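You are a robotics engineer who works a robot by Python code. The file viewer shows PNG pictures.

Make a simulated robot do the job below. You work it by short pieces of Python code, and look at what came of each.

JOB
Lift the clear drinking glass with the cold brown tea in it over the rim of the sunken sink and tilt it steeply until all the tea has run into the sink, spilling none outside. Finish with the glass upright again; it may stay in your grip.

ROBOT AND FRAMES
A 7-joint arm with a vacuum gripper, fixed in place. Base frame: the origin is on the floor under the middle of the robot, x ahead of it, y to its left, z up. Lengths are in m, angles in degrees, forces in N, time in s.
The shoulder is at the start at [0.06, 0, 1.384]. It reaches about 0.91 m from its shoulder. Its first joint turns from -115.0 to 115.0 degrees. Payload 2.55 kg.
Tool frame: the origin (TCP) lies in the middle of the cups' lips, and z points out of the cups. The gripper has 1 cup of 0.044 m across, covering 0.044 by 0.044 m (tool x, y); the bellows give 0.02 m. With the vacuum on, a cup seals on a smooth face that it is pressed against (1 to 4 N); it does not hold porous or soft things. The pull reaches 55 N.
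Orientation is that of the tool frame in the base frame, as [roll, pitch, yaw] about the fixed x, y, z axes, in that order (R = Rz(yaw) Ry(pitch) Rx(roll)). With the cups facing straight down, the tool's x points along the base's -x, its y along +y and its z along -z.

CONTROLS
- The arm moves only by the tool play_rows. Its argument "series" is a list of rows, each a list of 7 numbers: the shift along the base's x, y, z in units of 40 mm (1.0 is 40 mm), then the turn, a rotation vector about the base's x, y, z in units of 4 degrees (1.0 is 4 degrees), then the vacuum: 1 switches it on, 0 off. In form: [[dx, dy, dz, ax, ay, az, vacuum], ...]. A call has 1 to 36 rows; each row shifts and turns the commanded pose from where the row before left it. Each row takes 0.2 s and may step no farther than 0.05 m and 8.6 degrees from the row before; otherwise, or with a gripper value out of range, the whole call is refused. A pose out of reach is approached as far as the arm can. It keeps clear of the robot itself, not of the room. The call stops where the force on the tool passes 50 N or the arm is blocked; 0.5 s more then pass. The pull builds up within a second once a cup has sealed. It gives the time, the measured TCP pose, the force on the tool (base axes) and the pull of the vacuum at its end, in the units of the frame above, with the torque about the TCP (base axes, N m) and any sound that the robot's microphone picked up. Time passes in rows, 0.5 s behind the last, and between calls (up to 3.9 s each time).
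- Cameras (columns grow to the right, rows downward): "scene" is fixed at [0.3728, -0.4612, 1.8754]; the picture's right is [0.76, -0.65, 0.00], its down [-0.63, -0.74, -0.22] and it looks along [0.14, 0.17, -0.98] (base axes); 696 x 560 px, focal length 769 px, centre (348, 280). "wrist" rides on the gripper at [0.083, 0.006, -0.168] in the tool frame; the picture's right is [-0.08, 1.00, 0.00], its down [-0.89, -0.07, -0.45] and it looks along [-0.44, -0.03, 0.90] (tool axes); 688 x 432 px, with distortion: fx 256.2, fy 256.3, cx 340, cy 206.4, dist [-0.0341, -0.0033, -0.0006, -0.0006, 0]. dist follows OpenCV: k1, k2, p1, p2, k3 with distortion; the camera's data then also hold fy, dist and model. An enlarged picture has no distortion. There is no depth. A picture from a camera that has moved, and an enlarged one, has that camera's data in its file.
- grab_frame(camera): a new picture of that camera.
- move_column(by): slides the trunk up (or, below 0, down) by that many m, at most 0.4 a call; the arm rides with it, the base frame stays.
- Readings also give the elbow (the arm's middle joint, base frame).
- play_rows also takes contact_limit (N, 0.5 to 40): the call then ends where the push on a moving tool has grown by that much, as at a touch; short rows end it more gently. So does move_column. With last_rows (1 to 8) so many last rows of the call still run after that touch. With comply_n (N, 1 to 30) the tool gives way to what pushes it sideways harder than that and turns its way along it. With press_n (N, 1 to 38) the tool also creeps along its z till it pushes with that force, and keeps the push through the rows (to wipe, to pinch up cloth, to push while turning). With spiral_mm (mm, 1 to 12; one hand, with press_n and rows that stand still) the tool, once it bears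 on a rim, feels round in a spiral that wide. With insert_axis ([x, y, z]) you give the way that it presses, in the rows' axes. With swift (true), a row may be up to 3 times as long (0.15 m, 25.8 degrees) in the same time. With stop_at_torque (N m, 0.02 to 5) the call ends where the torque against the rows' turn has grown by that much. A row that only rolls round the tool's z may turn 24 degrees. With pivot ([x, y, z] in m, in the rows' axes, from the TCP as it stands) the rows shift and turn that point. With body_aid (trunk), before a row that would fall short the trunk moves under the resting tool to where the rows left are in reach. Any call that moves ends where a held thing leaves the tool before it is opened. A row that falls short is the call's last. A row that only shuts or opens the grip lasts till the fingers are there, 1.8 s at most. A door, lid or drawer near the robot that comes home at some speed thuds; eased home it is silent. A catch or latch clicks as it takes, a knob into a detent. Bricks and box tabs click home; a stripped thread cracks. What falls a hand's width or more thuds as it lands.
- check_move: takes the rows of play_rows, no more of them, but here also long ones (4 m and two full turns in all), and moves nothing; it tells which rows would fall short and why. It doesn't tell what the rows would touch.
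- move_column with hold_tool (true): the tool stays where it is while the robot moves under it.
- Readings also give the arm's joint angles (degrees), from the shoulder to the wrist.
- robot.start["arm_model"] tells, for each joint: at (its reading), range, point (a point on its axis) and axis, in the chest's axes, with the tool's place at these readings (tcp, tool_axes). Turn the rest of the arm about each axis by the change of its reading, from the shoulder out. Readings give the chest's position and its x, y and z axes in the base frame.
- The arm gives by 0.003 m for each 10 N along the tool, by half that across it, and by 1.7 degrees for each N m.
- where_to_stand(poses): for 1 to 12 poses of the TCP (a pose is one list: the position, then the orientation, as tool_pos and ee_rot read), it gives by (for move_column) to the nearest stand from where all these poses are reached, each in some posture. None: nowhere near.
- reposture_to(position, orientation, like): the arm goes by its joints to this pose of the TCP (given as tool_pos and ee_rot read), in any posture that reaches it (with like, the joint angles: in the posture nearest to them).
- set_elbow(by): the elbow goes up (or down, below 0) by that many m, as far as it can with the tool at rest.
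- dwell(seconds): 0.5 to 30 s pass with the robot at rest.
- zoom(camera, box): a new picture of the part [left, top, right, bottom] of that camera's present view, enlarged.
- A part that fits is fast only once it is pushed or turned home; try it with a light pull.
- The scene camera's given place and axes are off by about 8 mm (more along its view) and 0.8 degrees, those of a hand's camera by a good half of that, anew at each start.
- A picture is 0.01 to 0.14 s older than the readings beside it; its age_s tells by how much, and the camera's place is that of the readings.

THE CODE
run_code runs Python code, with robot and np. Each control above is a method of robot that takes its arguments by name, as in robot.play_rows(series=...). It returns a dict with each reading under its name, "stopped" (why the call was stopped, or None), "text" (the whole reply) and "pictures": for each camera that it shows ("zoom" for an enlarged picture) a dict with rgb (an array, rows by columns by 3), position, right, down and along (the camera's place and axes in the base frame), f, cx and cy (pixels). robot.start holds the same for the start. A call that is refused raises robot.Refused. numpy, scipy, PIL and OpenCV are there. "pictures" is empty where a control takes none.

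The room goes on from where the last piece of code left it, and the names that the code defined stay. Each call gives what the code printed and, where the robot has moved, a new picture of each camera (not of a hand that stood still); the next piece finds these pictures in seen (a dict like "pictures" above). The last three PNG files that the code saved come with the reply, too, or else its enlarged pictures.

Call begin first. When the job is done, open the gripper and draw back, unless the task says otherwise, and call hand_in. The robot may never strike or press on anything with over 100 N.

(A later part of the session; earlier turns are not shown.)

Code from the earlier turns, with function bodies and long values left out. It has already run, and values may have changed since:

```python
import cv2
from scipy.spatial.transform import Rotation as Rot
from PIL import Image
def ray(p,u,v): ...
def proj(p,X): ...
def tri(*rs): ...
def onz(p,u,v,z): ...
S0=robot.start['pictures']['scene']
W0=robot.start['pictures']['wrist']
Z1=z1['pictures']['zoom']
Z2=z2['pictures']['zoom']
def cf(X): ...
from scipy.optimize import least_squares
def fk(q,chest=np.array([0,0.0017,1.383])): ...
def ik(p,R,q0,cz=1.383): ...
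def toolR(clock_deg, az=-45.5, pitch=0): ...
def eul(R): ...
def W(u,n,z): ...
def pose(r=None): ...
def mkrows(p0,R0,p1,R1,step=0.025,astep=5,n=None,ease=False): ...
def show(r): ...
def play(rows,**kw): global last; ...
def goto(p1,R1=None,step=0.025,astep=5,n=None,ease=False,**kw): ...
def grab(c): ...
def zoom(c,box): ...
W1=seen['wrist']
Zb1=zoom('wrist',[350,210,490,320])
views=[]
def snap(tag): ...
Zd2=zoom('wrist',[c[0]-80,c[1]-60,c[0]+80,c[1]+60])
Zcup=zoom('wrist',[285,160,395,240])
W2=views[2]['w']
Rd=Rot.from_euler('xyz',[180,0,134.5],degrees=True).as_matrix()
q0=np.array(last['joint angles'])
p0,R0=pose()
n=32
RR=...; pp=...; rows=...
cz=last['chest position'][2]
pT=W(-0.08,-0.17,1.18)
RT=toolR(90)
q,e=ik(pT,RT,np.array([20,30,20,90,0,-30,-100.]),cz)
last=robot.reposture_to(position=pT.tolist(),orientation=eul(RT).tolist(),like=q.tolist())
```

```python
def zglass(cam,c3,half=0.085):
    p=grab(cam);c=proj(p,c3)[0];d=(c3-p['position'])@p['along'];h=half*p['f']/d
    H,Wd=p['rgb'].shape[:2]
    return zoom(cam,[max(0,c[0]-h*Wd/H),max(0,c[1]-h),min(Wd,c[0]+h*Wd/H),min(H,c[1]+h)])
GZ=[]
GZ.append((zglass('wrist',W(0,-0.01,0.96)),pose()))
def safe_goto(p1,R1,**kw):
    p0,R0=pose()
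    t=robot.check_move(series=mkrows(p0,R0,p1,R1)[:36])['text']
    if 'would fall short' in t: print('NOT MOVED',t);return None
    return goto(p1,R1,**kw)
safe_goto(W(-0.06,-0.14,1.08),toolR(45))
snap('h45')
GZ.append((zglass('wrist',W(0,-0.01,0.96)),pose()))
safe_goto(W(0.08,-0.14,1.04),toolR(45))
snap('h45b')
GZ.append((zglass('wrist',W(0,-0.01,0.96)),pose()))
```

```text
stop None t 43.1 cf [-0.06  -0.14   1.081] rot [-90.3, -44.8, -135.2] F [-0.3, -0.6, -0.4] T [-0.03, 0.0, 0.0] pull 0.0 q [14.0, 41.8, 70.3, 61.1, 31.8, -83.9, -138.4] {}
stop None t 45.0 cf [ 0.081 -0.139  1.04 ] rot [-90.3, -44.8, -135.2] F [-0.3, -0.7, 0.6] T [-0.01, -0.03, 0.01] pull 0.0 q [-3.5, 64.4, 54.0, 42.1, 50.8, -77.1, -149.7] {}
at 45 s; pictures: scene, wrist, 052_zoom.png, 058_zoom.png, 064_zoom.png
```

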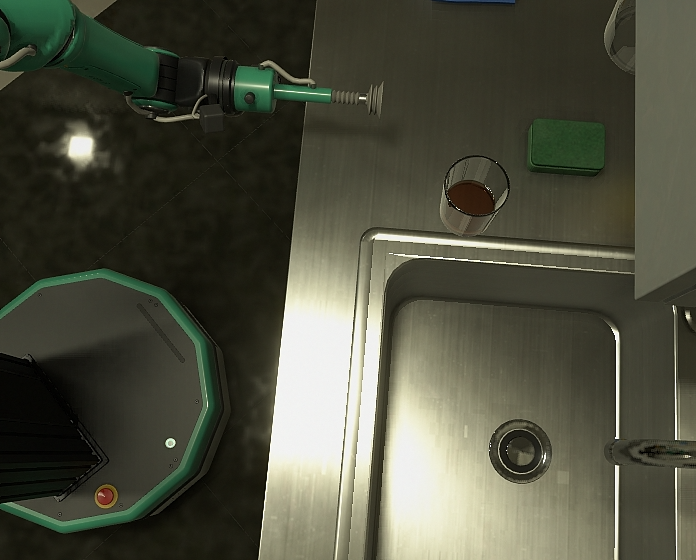

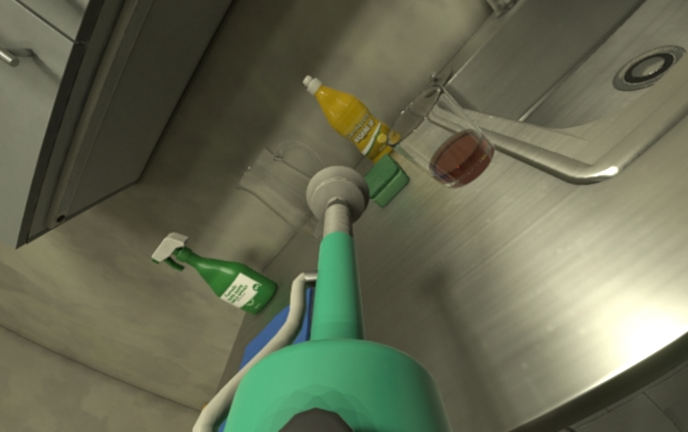

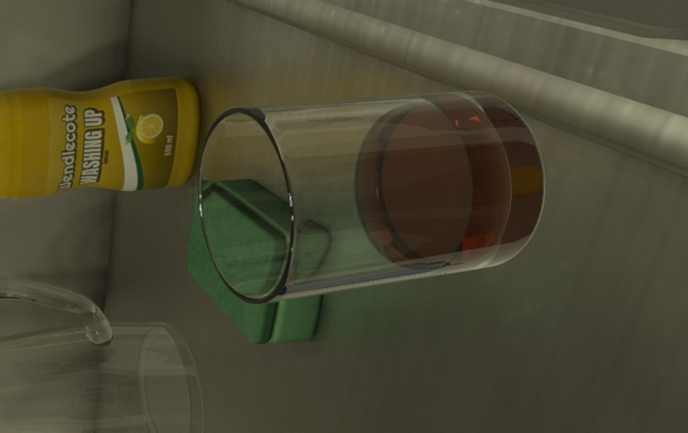

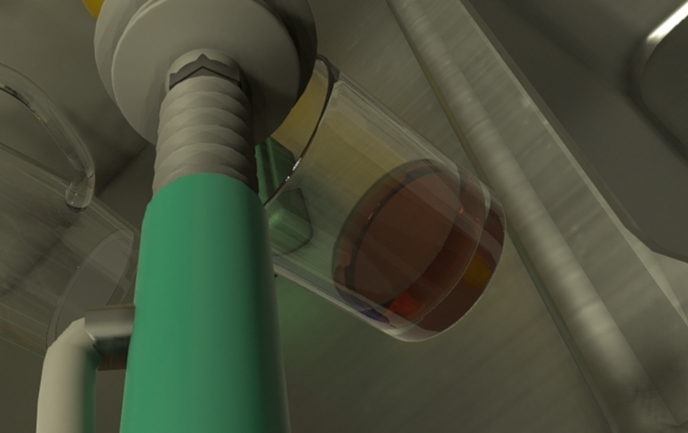

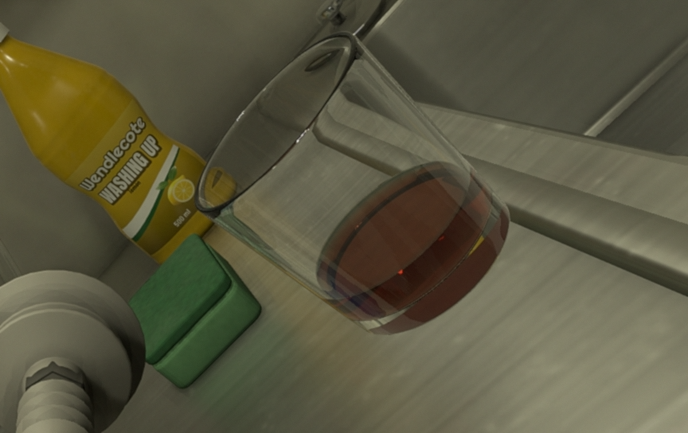

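```python
def corr(p,d):
    Rm=np.c_[p['right'],p['down'],p['along']];Rn=Rm@Rot.from_rotvec(d[3:]).as_matrix()
    o=dict(p);o['position']=np.array(p['position'])+Rm@d[:3];o['right'],o['down'],o['along']=Rn.T;return o
V={v['tag']:v for v in views}
th=np.linspace(0,2*np.pi,240,endpoint=False)
def circ(c,r,a=np.array([1.,0,0]),b=np.array([0,1.,0])): return c+r*(np.outer(np.cos(th),a)+np.outer(np.sin(th),b))
def bb(uv): return dict(l=uv[:,0].min(),r=uv[:,0].max(),t=uv[:,1].min(),b=uv[:,1].max())
rimobs=[('s',Z1,dict(l=181,r=489,t=117,b=404)),('w',Z2,dict(l=223,r=333,t=180,b=259)),('w',Zb1,dict(l=258,r=448,t=210,b=356)),('w',Zd2,dict(l=208,t=200)),('w',GZ[0][0],dict(l=198,r=296,t=107,b=304)),('w',GZ[2][0],dict(l=197,r=359,t=31,b=214))]
baseobs=[('s',Z1,dict(l=161,b=498)),('w',Z2,dict(t=114,r=353)),('w',Zb1,dict(t=99,l=222)),('w',Zd2,dict(t=81)),('w',GZ[0][0],dict(r=546,t=90)),('w',GZ[1][0],dict(r=507,b=342)),('w',GZ[2][0],dict(r=511,b=335))]
cupS=dict(d1=(257,229),d2=(342,87),d4=(357,129),d5=(252,179),h90b=(341,188),h45b=(381,99))
drain=[('s',S0,520,451),('w',W0,155,185),('w',W1,285,255),('w',W2,201,251),('w',V['d4']['w'],146,298),('w',V['touch']['w'],169,317),('w',V['d5']['w'],254,274),('w',V['h45b']['w'],648,68)]
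clothA=[('w',W0,388,274),('w',W1,601,149),('w',W2,518,117),('w',V['d4']['w'],630,131),('w',V['d5']['w'],580,172)]
clothB=[('w',W1,559,259),('w',W2,486,255),('w',V['d4']['w'],542,336),('w',V['d5']['w'],538,286),('w',V['touch']['w'],596,365),('w',V['h90b']['w'],481,315),('w',V['h90']['w'],422,209)]
def res(x):
    D=dict(w=x[:6],s=x[6:12]);u,n,zr,rr,zb,rb=x[12:18];out=[]
    for obs,z_,r_ in((rimobs,zr,rr),(baseobs,zb,rb)):
        for c,p,o in obs:
            B=bb(proj(corr(p,D[c]),circ(W(u,n,z_),r_)))
            out+=[(B[k]-v)/p['f']/0.002 for k,v in o.items()]
    pp,RR=V['d2']['pose'];B=bb(proj(corr(Zcup,D['w']),circ(pp+RR[:,2]*x[19],x[18],RR[:,0],RR[:,1])))
    out+=[(B[k]-v)/Zcup['f']/0.002 for k,v in dict(l=163,r=506,t=33).items()]
    for t,uv in cupS.items():
        pp,RR=V[t]['pose'];out+=list((proj(corr(S0,D['s']),pp+RR[:,2]*x[19])[0]-uv)/1.5)
    for i,obs in enumerate((drain,clothA,clothB)):
        for c,p,a,b in obs: out+=list((proj(corr(p,D[c]),x[20+3*i:23+3*i])[0]-(a,b))/1.2)
    out+=list(x[:3]/0.005)+list(x[3:6]/0.008)+list(x[6:9]/0.009)+list(x[9:12]/0.014)+[x[19]/0.003,(zb-0.91)/0.003]
    return np.array(out)
x0=np.r_[np.zeros(12),0,-0.01,1.01,0.039,0.91,0.035,0.022,0,W(-.31,.1,.74),W(.3,-.2,.91),W(.3,.02,.91)]
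s=least_squares(res,x0,loss='soft_l1',x_scale=0.01);X=s.x
np.set_printoptions(precision=4)
print(X[:6],X[6:12]);print('glass',X[12:18],'cup',X[18:20]);print([cf(X[20+3*i:23+3*i]) for i in range(3)]);print(res(X).round(1))
DW,DS=X[:6],X[6:12]
```

```text
[ 0.0011  0.0034  0.0073 -0.0089  0.0018  0.0099] [-0.0108  0.0025 -0.0074  0.0022 -0.0059  0.0034]
glass [-0.0031 -0.015   1.0024  0.0399  0.913   0.0355] cup [ 0.0221 -0.001 ]
[array([-0.304 ,  0.102 ,  0.7405]), array([ 0.3097, -0.1922,  0.9113]), array([0.3071, 0.0369, 0.9115])]
[ 0.1  0.3  0.5  1.3  0.1 -2.2 -0.4  0.4 -0.5  0.3  1.2 -0.4 -1.6  0.5 -0.3 -0.1 -2.9 -1.7 -0.2  5.8  2.4 -1.7 -0.1 -0.6  0.6  1.6 -0.5  3.2 -1.7
 -2.2  2.6 -0.1  2.7 -0.2  5.1  0.4 -0.3 -0.9  0.5  0.3 -0.7 -0.6  0.6 -0.8 -0.3 -1.  -0.2  0.1 -0.5  1.   0.1  0.   1.3  1.1 -0.6  0.1 -0.2  0.
 -0.2  0.5  0.8  0.   1.1  0.7  3.5 -0.1  0.3 -0.5 -0.6 -1.4 -0.1 -0.2  0.1  0.5  0.5  0.3 -0.1 -0.8  0.3 -0.4 -0.1  0.5  0.5 -0.1 -0.3 -0.1 -0.6
 -1.4  0.7 -0.1  0.2  0.7  1.5 -1.1  0.2  1.2 -1.2  0.3 -0.8  0.2 -0.4  0.2 -0.3  1. ]
at 45 s; pictures: none, as the robot has not moved
```

```python
gu,gn=X[12],X[13]
tp,e=tri(ray(corr(S0,DS),613,452),ray(corr(V['h90']['w'],DW),63,203));print('tap tip',cf(tp),e)
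for nm,uv in dict(basin_l=(381,350),basin_t=(500,263),basin_t2=(630,276),basin_r=(676,400),beadl=(358,300),edge=(290,250)).items(): print(nm,cf(onz(corr(S0,DS),*uv,0.913)))
RG=toolR(70)
safe_goto(W(gu,-0.13,1.03),RG)
safe_goto(W(gu,-0.095,0.985),RG,step=0.012)
goto(W(gu,-0.095,0.963),RG,step=0.004,contact_limit=4)
snap('pre')
def overlay(p,d,name,extra=()):
    im=p['rgb'].copy();q=corr(p,d)
    for C in (circ(W(gu,gn,X[14]),X[15]),circ(W(gu,gn,X[16]),X[17]),*extra):
        for a in proj(q,C)[::4]: cv2.circle(im,(int(a[0]),int(a[1])),1,(255,0,255),-1)
    Image.fromarray(im).save(name)
pp,RR=pose();cupc=circ(pp,0.022,RR[:,0],RR[:,1])
zs=zoom('scene',[330,120,530,270]);overlay(zs,DS,'a.png',[cupc])
zw=zglass('wrist',W(gu,gn,0.96));overlay(zw,DW,'b.png',[cupc])
```

```text
tap tip [-0.3033  0.1112  1.1224] [np.float64(0.002288223184773195), np.float64(0.0022882231847729754)]
basin_l [-0.1974 -0.1139  0.913 ]
basin_t [-0.0717  0.0314  0.913 ]
basin_t2 [-0.0752  0.199   0.913 ]
basin_r [-0.2294  0.2564  0.913 ]
beadl [-0.1355 -0.1481  0.913 ]
edge [-0.0766 -0.2418  0.913 ]
stop None t 46.5 cf [-0.0047 -0.1297  1.0299] rot [-90.2, -20.2, -135.5] F [0.3, 0.4, 1.0] T [-0.08, -0.02, 0.0] pull 0.1 q [6.9, 58.8, 63.6, 45.4, 39.3, -80.3, -117.9] {}
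stop None t 48.9 cf [-0.0028 -0.0947  0.9848] rot [-89.6, -20.0, -135.8] F [1.0, -1.1, 0.2] T [0.05, 0.0, -0.04] pull 0.0 q [9.9, 76.5, 53.1, 33.4, 36.9, -76.6, -120.0] {}
stop None t 50.6 cf [-0.0018 -0.0953  0.963 ] rot [-90.1, -20.1, -135.7] F [-1.1, -0.4, -0.7] T [-0.01, 0.02, -0.01] pull 0.1 q [9.8, 82.8, 49.4, 30.1, 37.3, -75.6, -120.6] {}
at 51 s; pictures: scene, wrist, a.png, b.png
```

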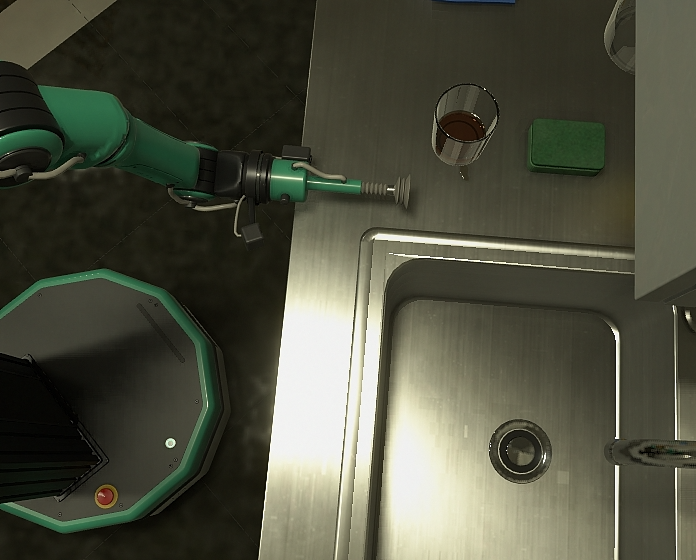

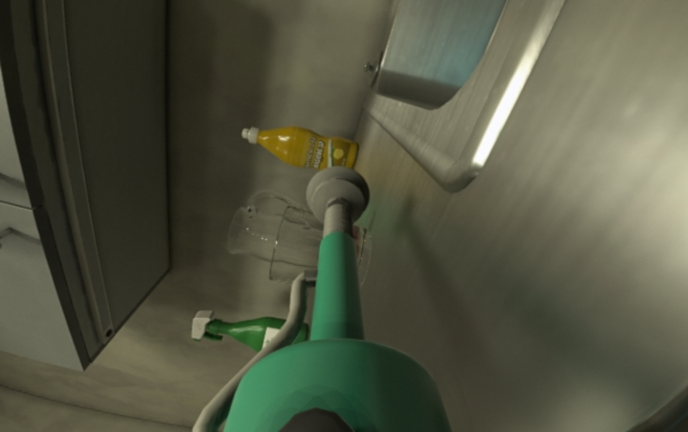

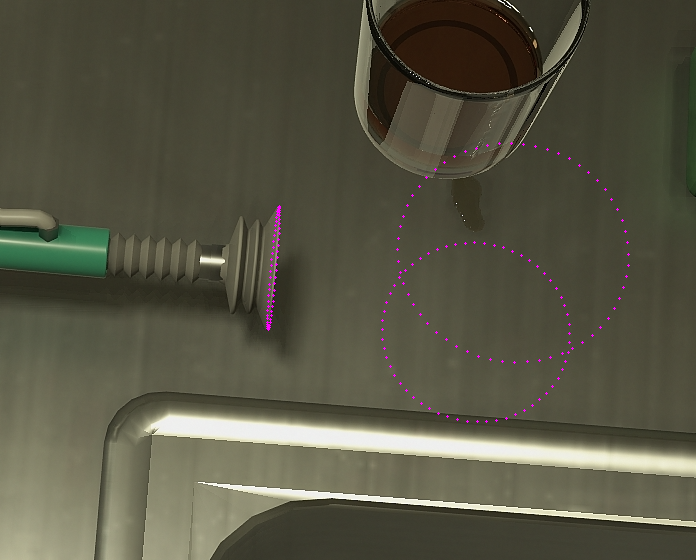

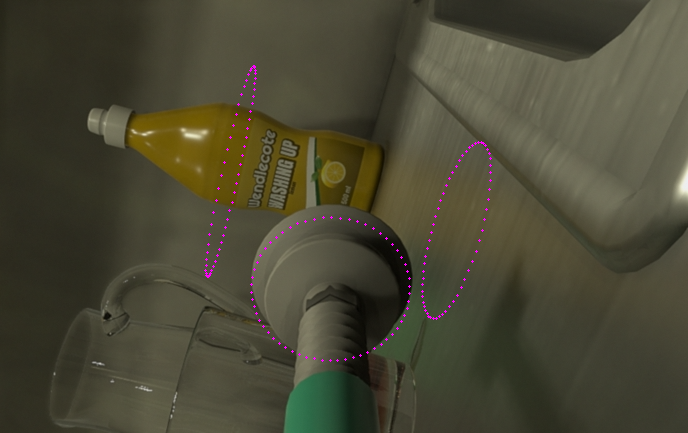

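```python
print(last['text'])
a=grab('scene')
last=robot.dwell(seconds=2);show(last)
b=grab('scene')
print(np.abs(a['rgb'][70:200,420:520].astype(int)-b['rgb'][70:200,420:520]).mean())
Zn=zoom('scene',[400,70,540,190])
Zw=zoom('wrist',[230,170,430,300])
```

```text
clock: 50.6
tool_pos: [0.6249, -0.2593, 0.963]
ee_rot: [-90.1, -20.1, -135.7]
contact_force: [-1.1, -0.4, -0.7]
wrist_torque: [-0.01, 0.02, -0.01]
pull: 0.1
joint angles: [9.8, 82.8, 49.4, 30.1, 37.3, -75.6, -120.6]
elbow: [0.3041, -0.0427, 1.2571]
joints allow a turn about the tool's z of: [300.0, -50.0]
trunk travel left (down, up): [-0.919, 0.071]
chest position: [0.0016, -0.0004, 1.3661]
chest axes: [[1.0, 0.0, -0.0012], [0.0, 1.0, -0.0007], [0.0012, 0.0007, 1.0]]
stop None t 52.6 cf [-0.0019 -0.0952  0.9633] rot [-90.3, -20.0, -135.6] F [-0.1, -0.2, 0.1] T [0.0, 0.03, -0.01] pull 0.0 q [9.8, 82.7, 49.5, 30.1, 37.2, -75.6, -120.5] {}
0.8450512820512821
at 53 s; pictures: scene, wrist, 080_zoom.png, 081_zoom.png
```

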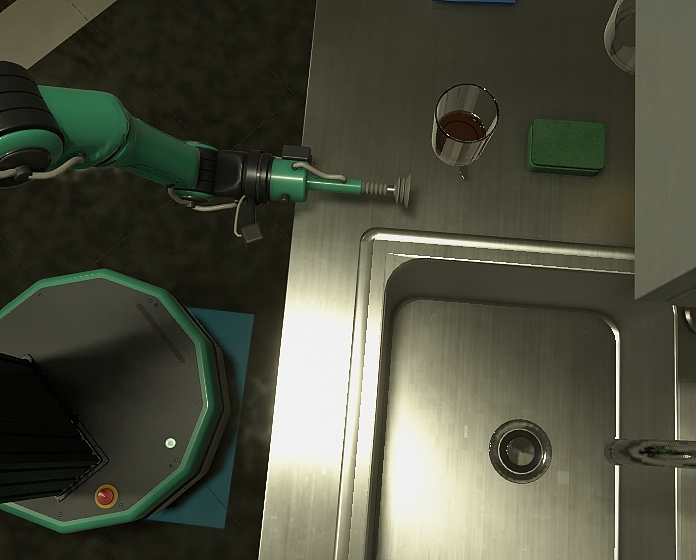

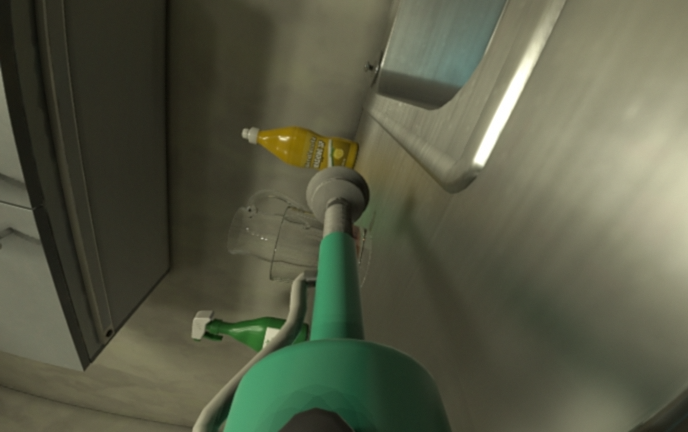

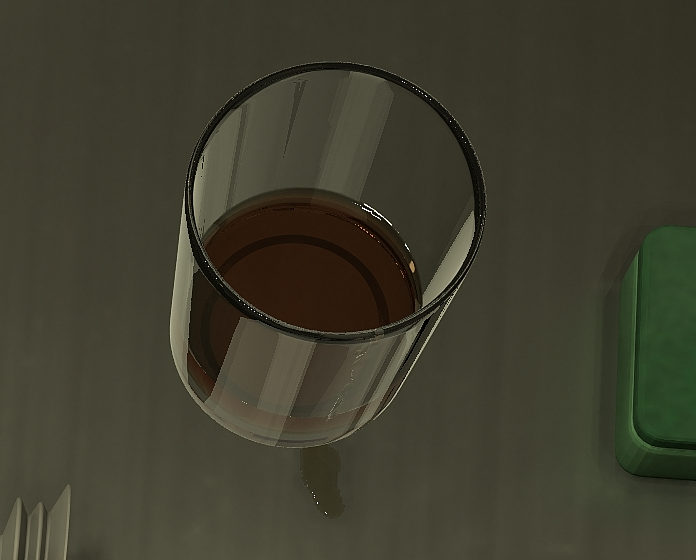

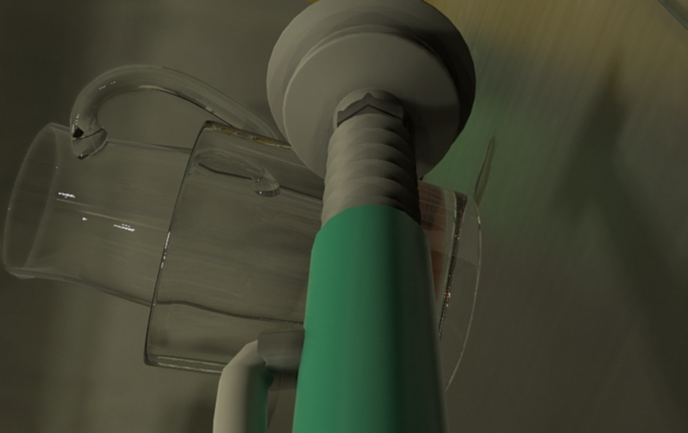

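```python
def fitglass(rim,base,x0):
    def f(x):
        out=[]
        for obs,z_,r_ in((rim,X[14],X[15]),(base,X[16],X[17])):
            for d,p,o in obs:
                B=bb(proj(corr(p,d),circ(W(x[0],x[1],z_),r_)))
                out+=[(B[k]-v)/p['f']/0.002 for k,v in o.items()]
        return np.array(out)
    s=least_squares(f,x0,loss='soft_l1',x_scale=0.01);print(s.x,s.fun.round(1));return s.x
gu,gn=fitglass([(DS,Zn,dict(l=186,r=487,t=62,b=339)),(DW,Zw,dict(t=121,b=375,l=144))],[(DS,Zn,dict(l=170,b=448)),(DW,Zw,dict(r=482))],[0.09,-0.03])
print(cf(onz(corr(Zn,DS),306,448,0.911)),cf(onz(corr(Zn,DS),333,517,0.911)))
Zf=zoom('scene',[60,290,340,560])
cz=last['chest position'][2]
for c_ in (cz,1.2):
    print(ik(W(gu,gn-0.035,0.963),RG,np.array(last['joint angles']),c_))
```

```text
[ 0.0915 -0.0327] [-0.6 -0.4  0.1  0.5  1.2 -2.3 -0.2 -0.7  0.5 -2. ]
[ 0.0583 -0.0255  0.911 ] [ 0.038  -0.0168  0.911 ]
(array([   2.4622,  103.187 ,   23.8459,   19.6459,   48.1647,  -66.348 , -134.2122]), np.float64(0.0004555529136876725))
(array([   2.4438,   54.1164,   50.5155,   45.0952,   47.243 ,  -68.4076, -131.7768]), np.float64(0.00015334836458617232))
at 53 s; pictures: 083_zoom.png
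```

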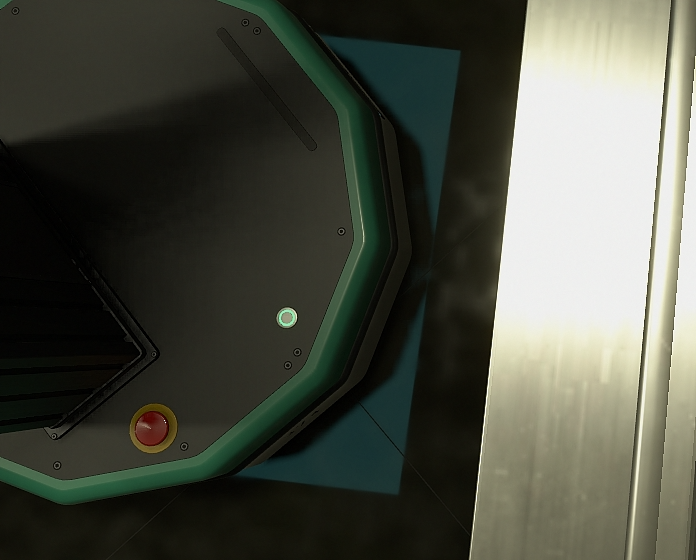

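```python
goto(W(0.0,-0.135,1.0),RG,step=0.012)
last=robot.move_column(by=-0.13,hold_tool=True);show(last);print(last['chest position'])
safe_goto(W(gu,-0.135,0.985),RG,step=0.012)
goto(W(gu,-0.115,0.963),RG,step=0.004,contact_limit=4)
def check(name_s='a.png',name_w='b.png'):
    pp,RR=pose();cupc=circ(pp,0.022,RR[:,0],RR[:,1])
    zs=zglass('scene',W(gu,gn-0.03,0.96),0.08);overlay(zs,DS,name_s,[cupc])
    zw=zglass('wrist',W(gu,gn,0.96));overlay(zw,DW,name_w,[cupc])
    return zs,zw
zs,zw=check()
```

```text
stop None t 54.1 cf [-0.0006 -0.1347  1.0003] rot [-89.8, -20.1, -135.1] F [0.1, -0.5, -0.6] T [-0.03, 0.03, -0.01] pull 0.2 q [6.1, 67.5, 60.1, 40.8, 39.5, -81.2, -117.4] {}
stop None t 56.2 cf [-0.0007 -0.1362  1.0014] rot [-89.7, -20.1, -135.1] F [0.1, -0.1, -0.6] T [-0.04, 0.0, 0.0] pull 0.0 q [6.1, 67.5, 59.5, 41.7, 39.5, -81.5, -117.2] {}
[0.0015, -0.0002, 1.3656]
stop None t 58.8 cf [ 0.0912 -0.1338  0.9845] rot [-90.1, -20.2, -135.7] F [0.4, 0.4, 0.2] T [0.02, 0.0, 0.03] pull 0.0 q [-3.8, 82.5, 44.5, 30.6, 51.8, -75.5, -127.6] {}
stop None t 60.9 cf [ 0.0924 -0.1162  0.9626] rot [-90.1, -19.8, -135.3] F [0.6, 0.4, 0.5] T [0.01, 0.03, -0.02] pull 0.1 q [-1.9, 92.0, 37.4, 25.0, 50.1, -72.9, -129.1] {}
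at 61 s; pictures: scene, wrist, a.png, b.png
```

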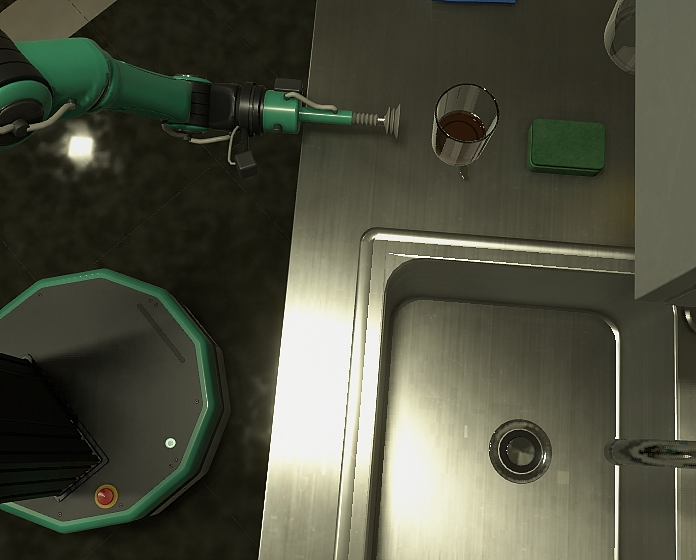

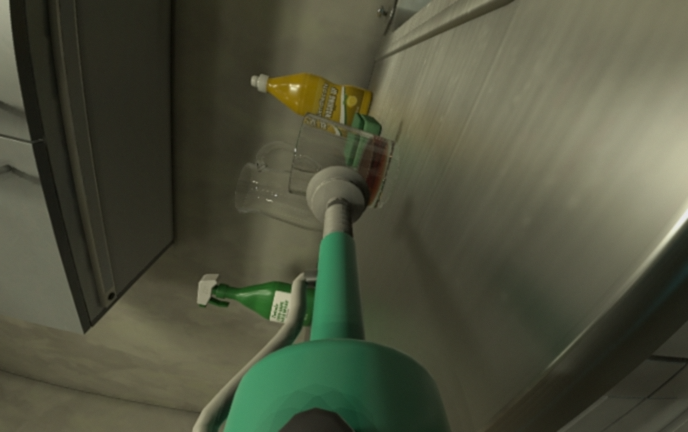

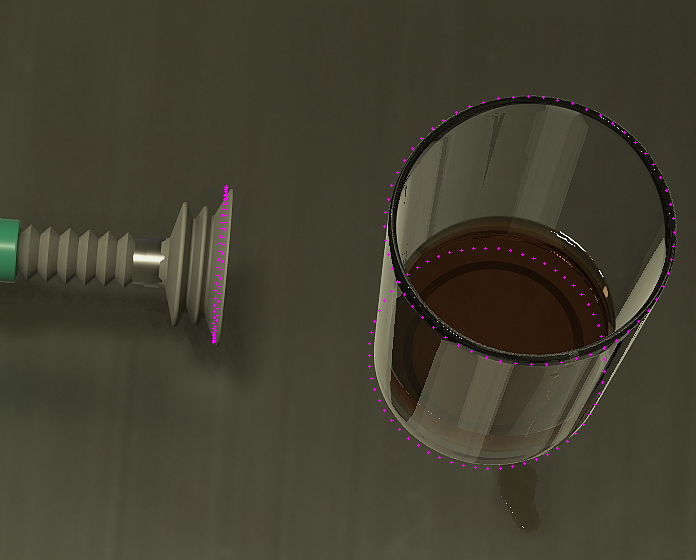

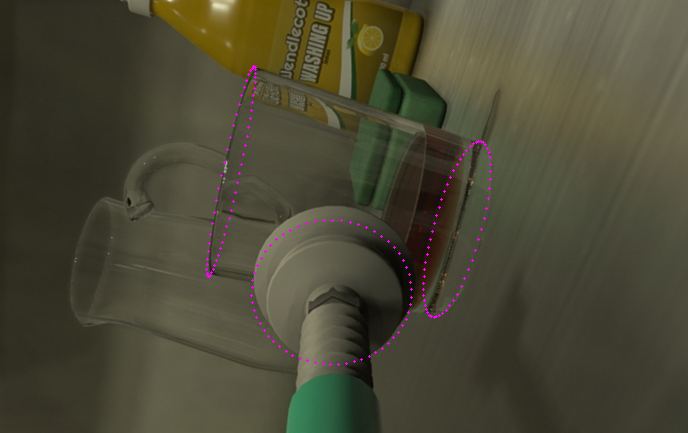

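```python
goto(W(gu,-0.125,1.09),RG,step=0.02)
last=robot.move_column(by=-0.10);show(last);print(last['chest position'])
goto(W(gu+0.001,-0.105,0.964),RG,step=0.004,contact_limit=4)
way=[(W(gu,-0.066,0.963),RG),(W(gu,-0.066,1.03),RG),(W(-0.19,0.012,1.03),RG),(W(-0.19,0.015,0.985),toolR(70,pitch=25)),(W(-0.19,0.015,0.985),toolR(140,pitch=25)),(W(-0.19,0.015,0.985),toolR(210,pitch=25))]
pp,RR=pose();rows=[]
for p,R in way: rows+=mkrows(pp,RR,p,R,n=4);pp,RR=p,R
print(robot.check_move(series=rows)['text'])
zs,zw=check()
```

```text
stop None t 62.7 cf [ 0.0906 -0.1249  1.088 ] rot [-89.9, -19.9, -135.5] F [-0.5, 0.1, -0.1] T [0.05, -0.02, -0.03] pull 0.0 q [-2.8, 54.5, 56.3, 46.2, 50.5, -75.0, -127.3] {}
stop None t 64.5 cf [ 0.0917 -0.1248  0.9901] rot [-89.6, -19.9, -135.6] F [-0.5, 0.8, -0.1] T [-0.01, 0.03, 0.0] pull 0.2 q [-2.8, 56.3, 56.6, 43.8, 50.6, -75.0, -127.6] {}
[0.0017, 0.0023, 1.2725]
stop None t 66.8 cf [ 0.0904 -0.1044  0.9638] rot [-90.2, -20.0, -135.6] F [0.3, -0.2, 0.9] T [0.03, -0.02, 0.01] pull 0.1 q [-0.9, 65.0, 51.8, 38.1, 49.4, -72.9, -128.6] {}
every row is in reach
at 67 s; pictures: scene, wrist, a.png, b.png
```

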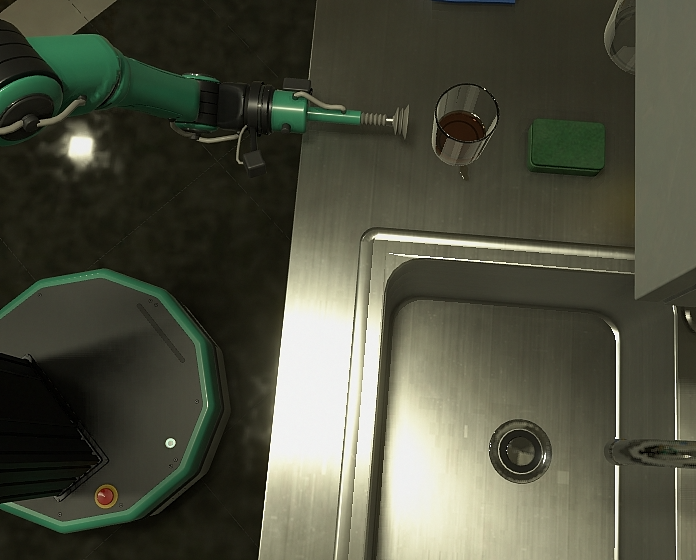

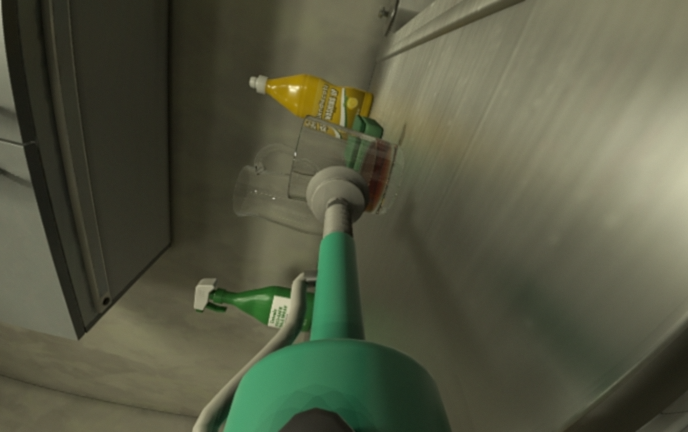

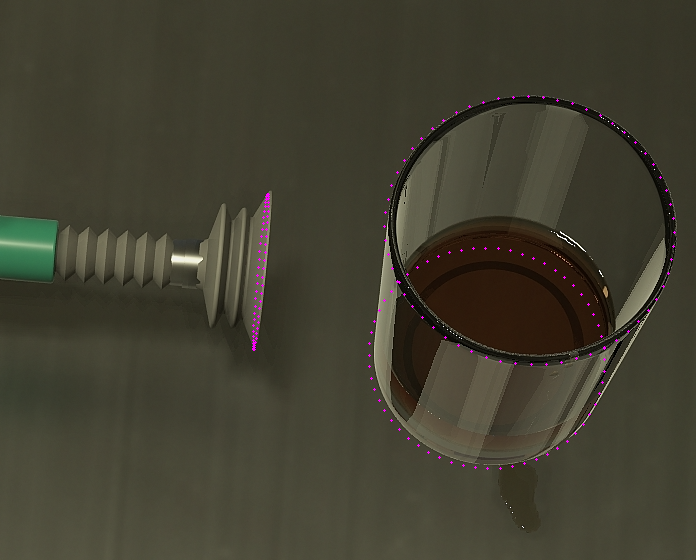

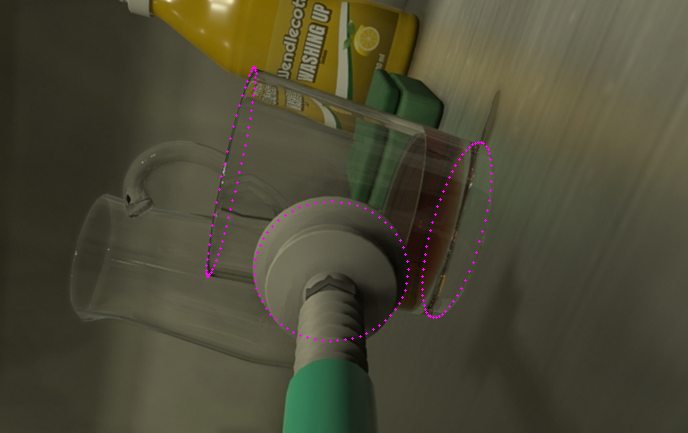

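```python
last=robot.dwell(seconds=0.5);show(last)
goto(W(0.0922,-0.080,0.963),RG,step=0.003)
VAC=1
for n_ in (-0.073,-0.069,-0.066,-0.063):
    p0,R0=pose()
    play(mkrows(p0,R0,W(0.0922,n_,0.963),RG,step=0.001)+[[0,0,0,0,0,0,1]]*2)
    if last['pull']>5: break
print(last['text'])
zs,zw=check()
```

```text
stop None t 67.3 cf [ 0.0907 -0.1042  0.964 ] rot [-90.3, -20.0, -135.5] F [-0.7, -0.5, 0.0] T [0.02, 0.01, 0.02] pull 0.0 q [-0.9, 65.0, 51.8, 38.1, 49.4, -72.9, -128.7] {}
stop None t 69.6 cf [ 0.0924 -0.0803  0.9623] rot [-90.3, -20.0, -135.7] F [-0.1, -0.4, 0.0] T [-0.03, 0.04, 0.01] pull 0.0 q [1.1, 69.1, 47.8, 35.0, 48.1, -70.2, -130.4] {}
stop None t 72.4 cf [ 0.0914 -0.0723  0.9646] rot [-88.9, -20.1, -135.6] F [-1.1, -0.3, 1.3] T [-0.13, -0.05, 0.0] pull 54.9 q [2.3, 72.1, 45.7, 32.9, 46.7, -69.6, -131.0] {}
clock: 72.4
tool_pos: [0.7075, -0.2104, 0.9646]
ee_rot: [-88.9, -20.1, -135.6]
contact_force: [-1.1, -0.3, 1.3]
mean force: [-0.14, 0.23, 0.16]
wrist_torque: [-0.13, -0.05, 0.0]
pull: 54.9
joint angles: [2.3, 72.1, 45.7, 32.9, 46.7, -69.6, -131.0]
elbow: [0.3323, -0.0096, 1.2181]
joints allow a turn about the tool's z of: [310.0, -40.0]
trunk travel left (down, up): [-0.825, 0.165]
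chest position: [-0.0012, 0.0048, 1.2738]
chest axes: [[1.0, 0.0, 0.0019], [0.0, 1.0, -0.0041], [-0.0019, 0.0041, 1.0]]
at 72 s; pictures: scene, wrist, a.png, b.png
```

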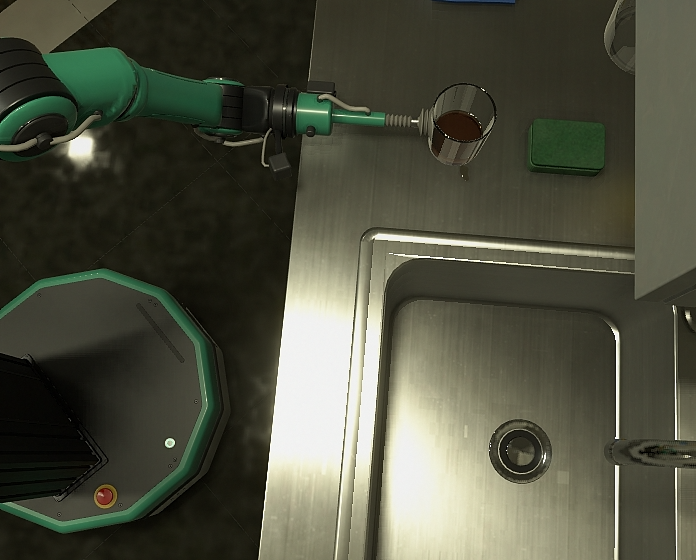

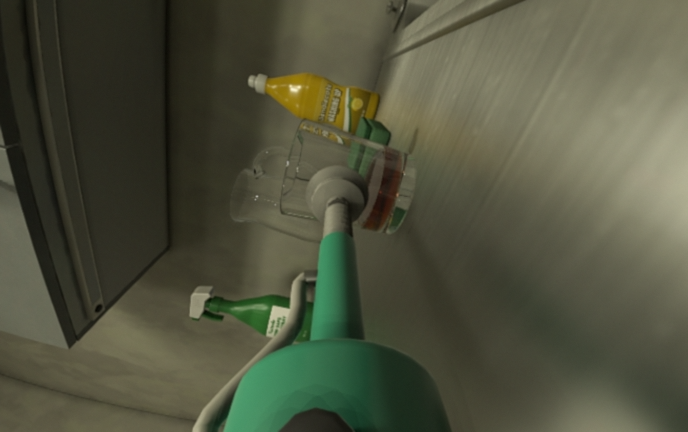

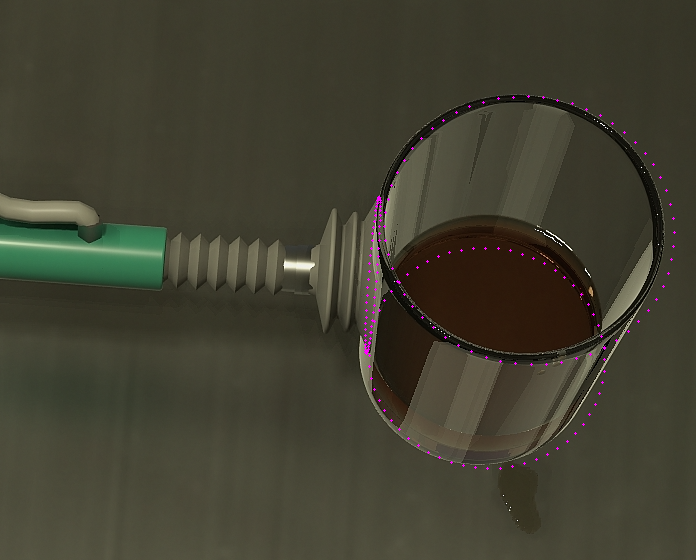

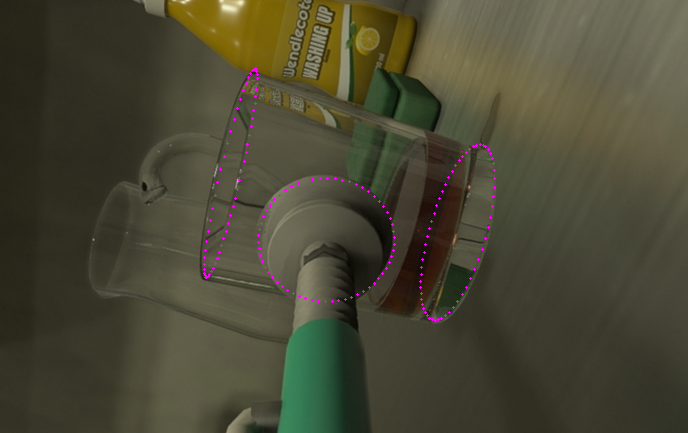

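```python
p0,R0=pose()
goto(p0+[0,0,0.068],R0,n=16,ease=True)
last=robot.dwell(seconds=1);show(last);print(last.get('mean force'))
def look():
    pp,RR=pose();c=pp+RR[:,2]*0.036
    return zglass('scene',c,0.09),zglass('wrist',c,0.09)
zs,zw=look()
```

```text
stop None t 76.0 cf [ 0.0929 -0.074   1.0308] rot [-89.7, -20.3, -135.3] F [-0.4, 0.5, -3.2] T [0.07, 0.14, 0.01] pull 55.5 q [2.4, 54.8, 51.5, 43.8, 46.9, -68.6, -131.6] {}
stop None t 77.0 cf [ 0.0929 -0.074   1.0307] rot [-89.7, -20.3, -135.3] F [-1.3, 0.2, -3.8] T [0.05, 0.09, 0.03] pull 54.9 q [2.4, 54.8, 51.5, 43.8, 46.9, -68.6, -131.6] {}
[-0.01, 0.12, -3.25]
at 77 s; pictures: scene, wrist, 114_zoom.png, 116_zoom.png
```

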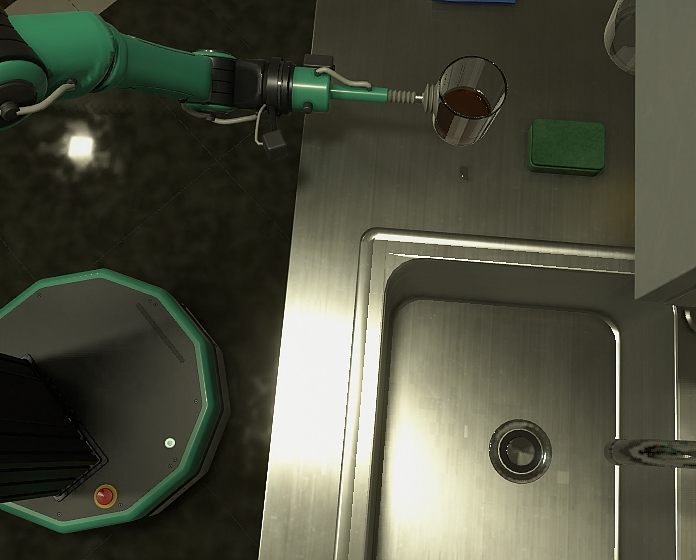

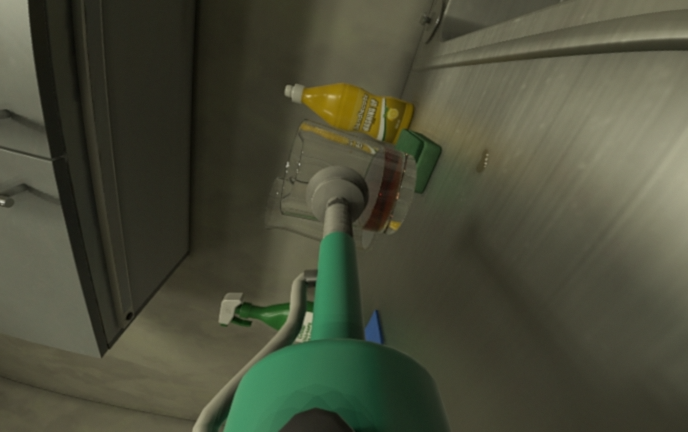

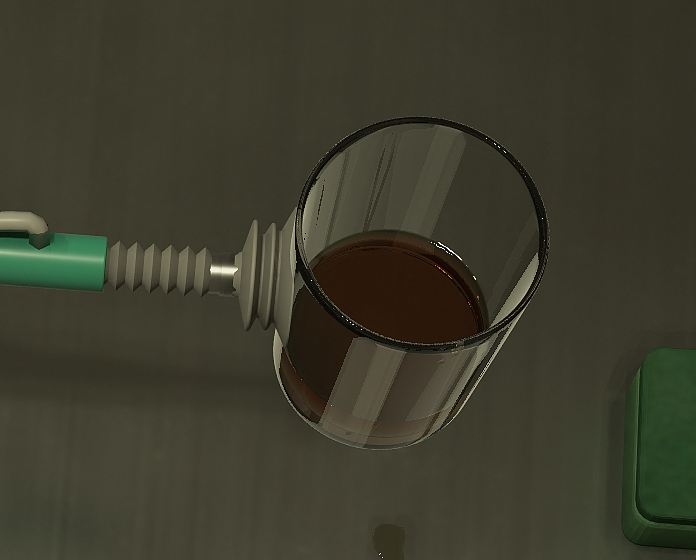

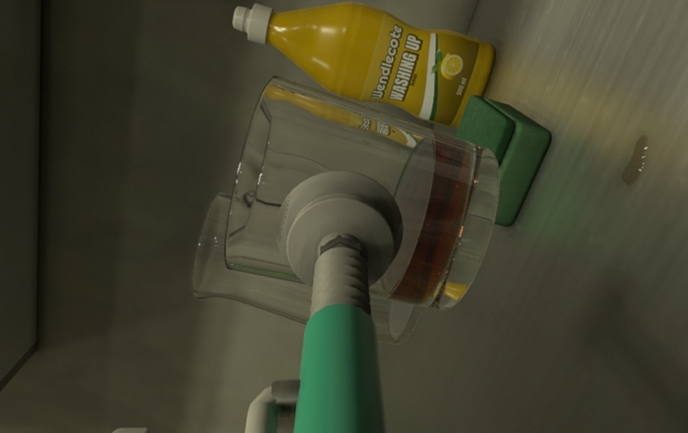

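```python
Rup=pose()[1]
goto(W(-0.19,0.010,1.03),RG,n=36,ease=True)
last=robot.dwell(seconds=2);show(last);print(last.get('mean force'))
zs,zw=look()
```

```text
stop None t 84.3 cf [-0.1891  0.0093  1.032 ] rot [-90.0, -19.9, -135.5] F [-0.2, 0.1, -2.9] T [0.1, 0.1, 0.0] pull 54.7 q [41.0, 45.6, 59.7, 50.0, 5.0, -65.2, -111.9] {}
stop None t 86.3 cf [-0.1889  0.0093  1.032 ] rot [-90.0, -19.9, -135.5] F [0.1, -1.1, -3.2] T [0.05, 0.13, 0.09] pull 54.8 q [41.0, 45.6, 59.7, 50.0, 5.0, -65.2, -112.0] {}
[-0.04, 0.03, -3.0]
at 86 s; pictures: scene, wrist, 121_zoom.png, 123_zoom.png
```

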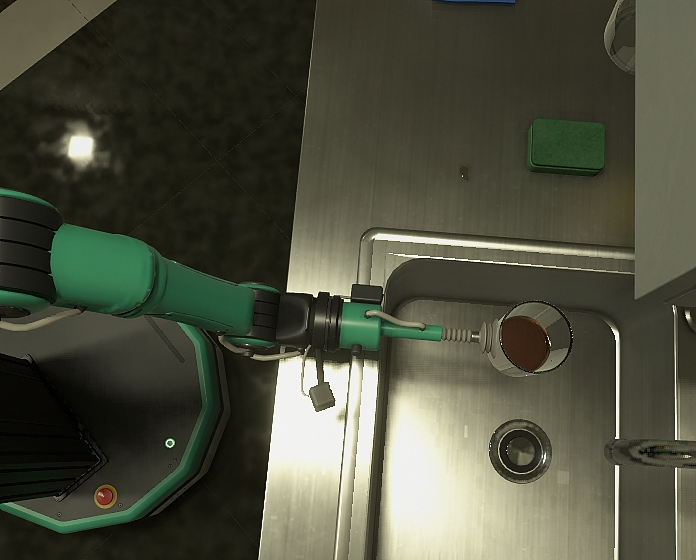

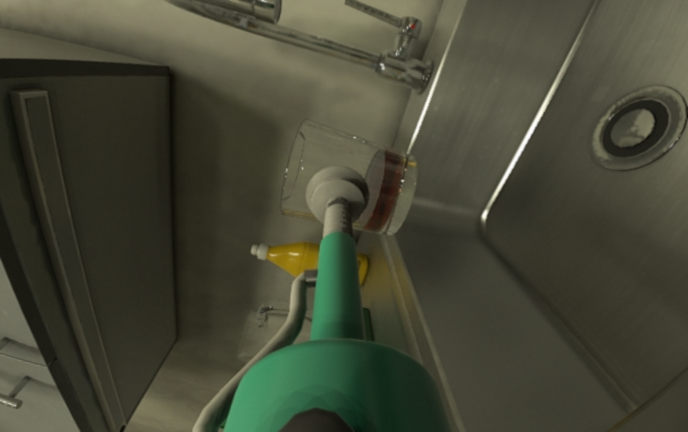

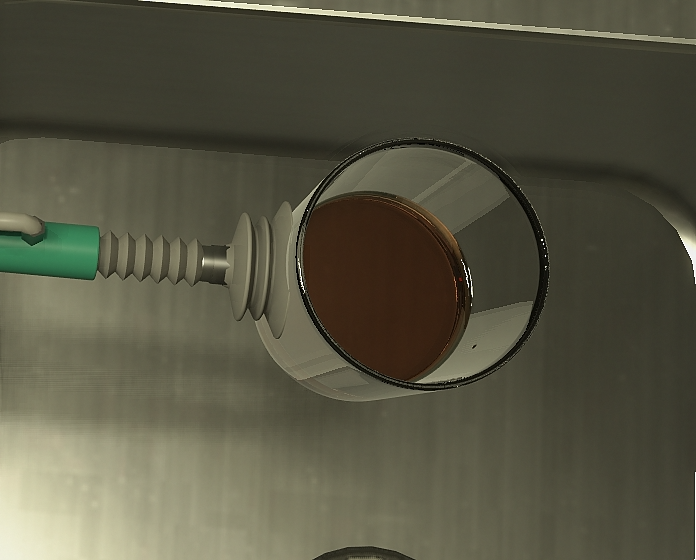

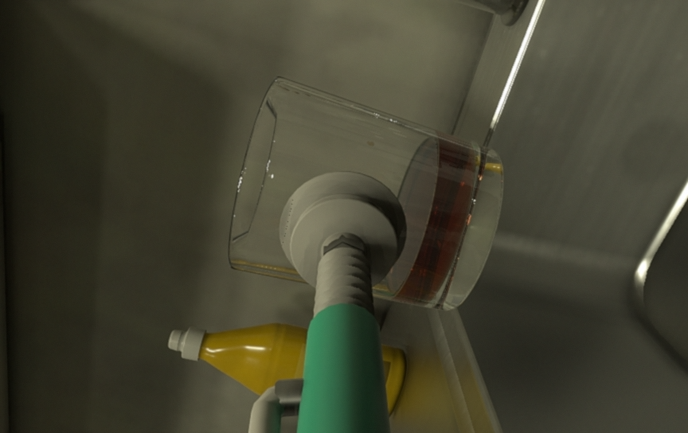

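```python
PP=W(-0.20,0.018,0.995)
goto(PP,toolR(70,pitch=24),n=20,ease=True)
goto(PP,toolR(118,pitch=24),n=24,ease=True)
zs,zw=look()
```

```text
stop None t 90.5 cf [-0.2     0.0192  0.9937] rot [-115.3, -18.1, -127.0] F [-0.2, 0.3, -3.9] T [0.04, 0.09, 0.05] pull 54.7 q [42.7, 38.1, 53.2, 56.7, 4.4, -33.8, -112.5] {}
stop None t 95.7 cf [-0.2012  0.0178  0.995 ] rot [-116.4, 25.3, -147.4] F [0.1, -0.4, -2.8] T [0.03, 0.11, 0.05] pull 54.9 q [42.8, 37.7, 54.0, 56.2, 4.2, -33.9, -64.6] {}
at 97 s; pictures: scene, wrist, 128_zoom.png, 130_zoom.png
```

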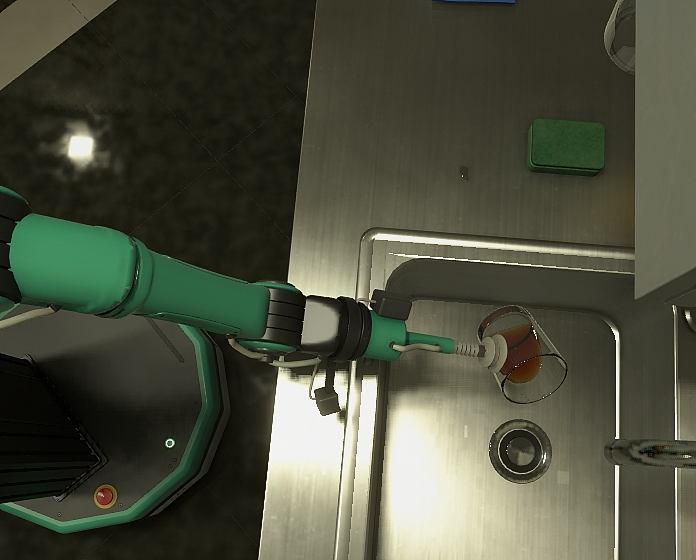

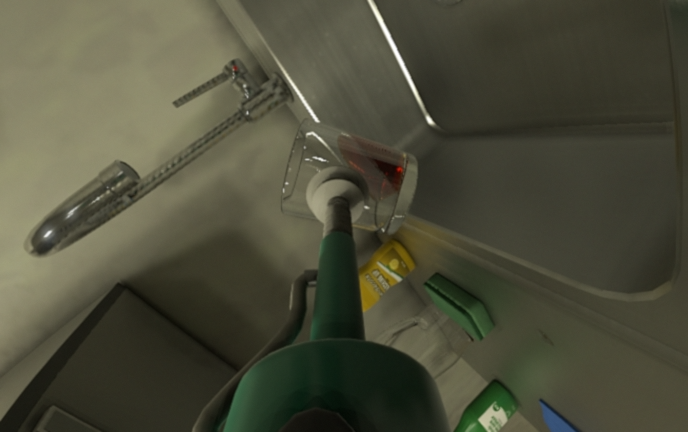

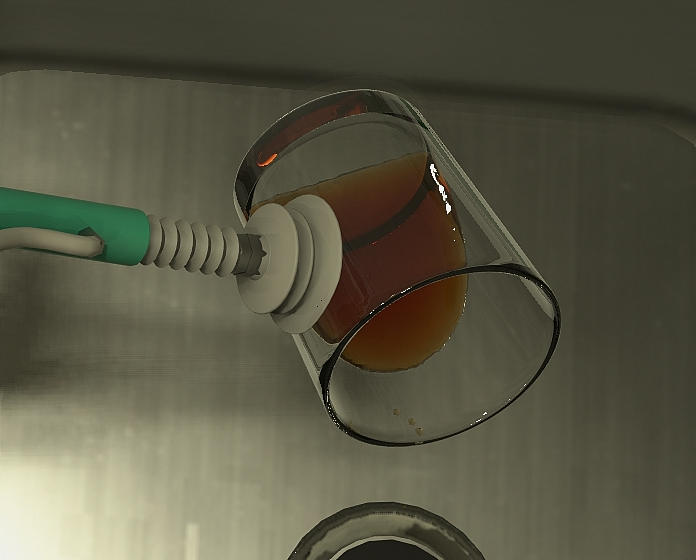

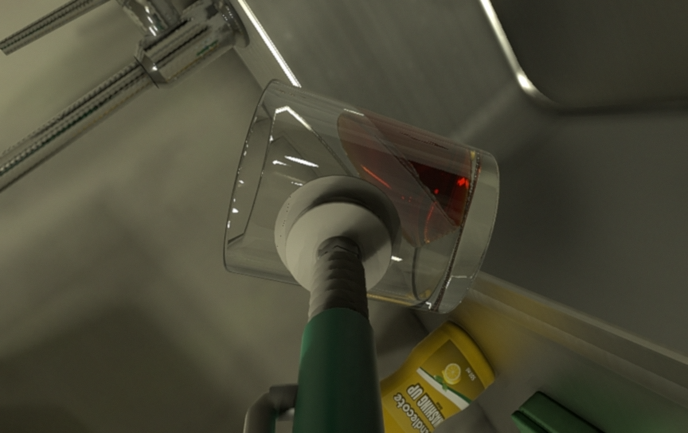

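```python
goto(PP,toolR(160,pitch=24),n=26)
zs,zw=look()
```

```text
stop None t 102.3 cf [-0.2006  0.0177  0.9957] rot [-143.0, 59.1, 176.1] F [-0.6, 0.2, -2.6] T [-0.03, 0.09, 0.03] pull 54.9 q [42.9, 37.1, 54.5, 55.9, 4.0, -33.2, -22.1] {}
at 103 s; pictures: scene, wrist, 134_zoom.png, 136_zoom.png
```

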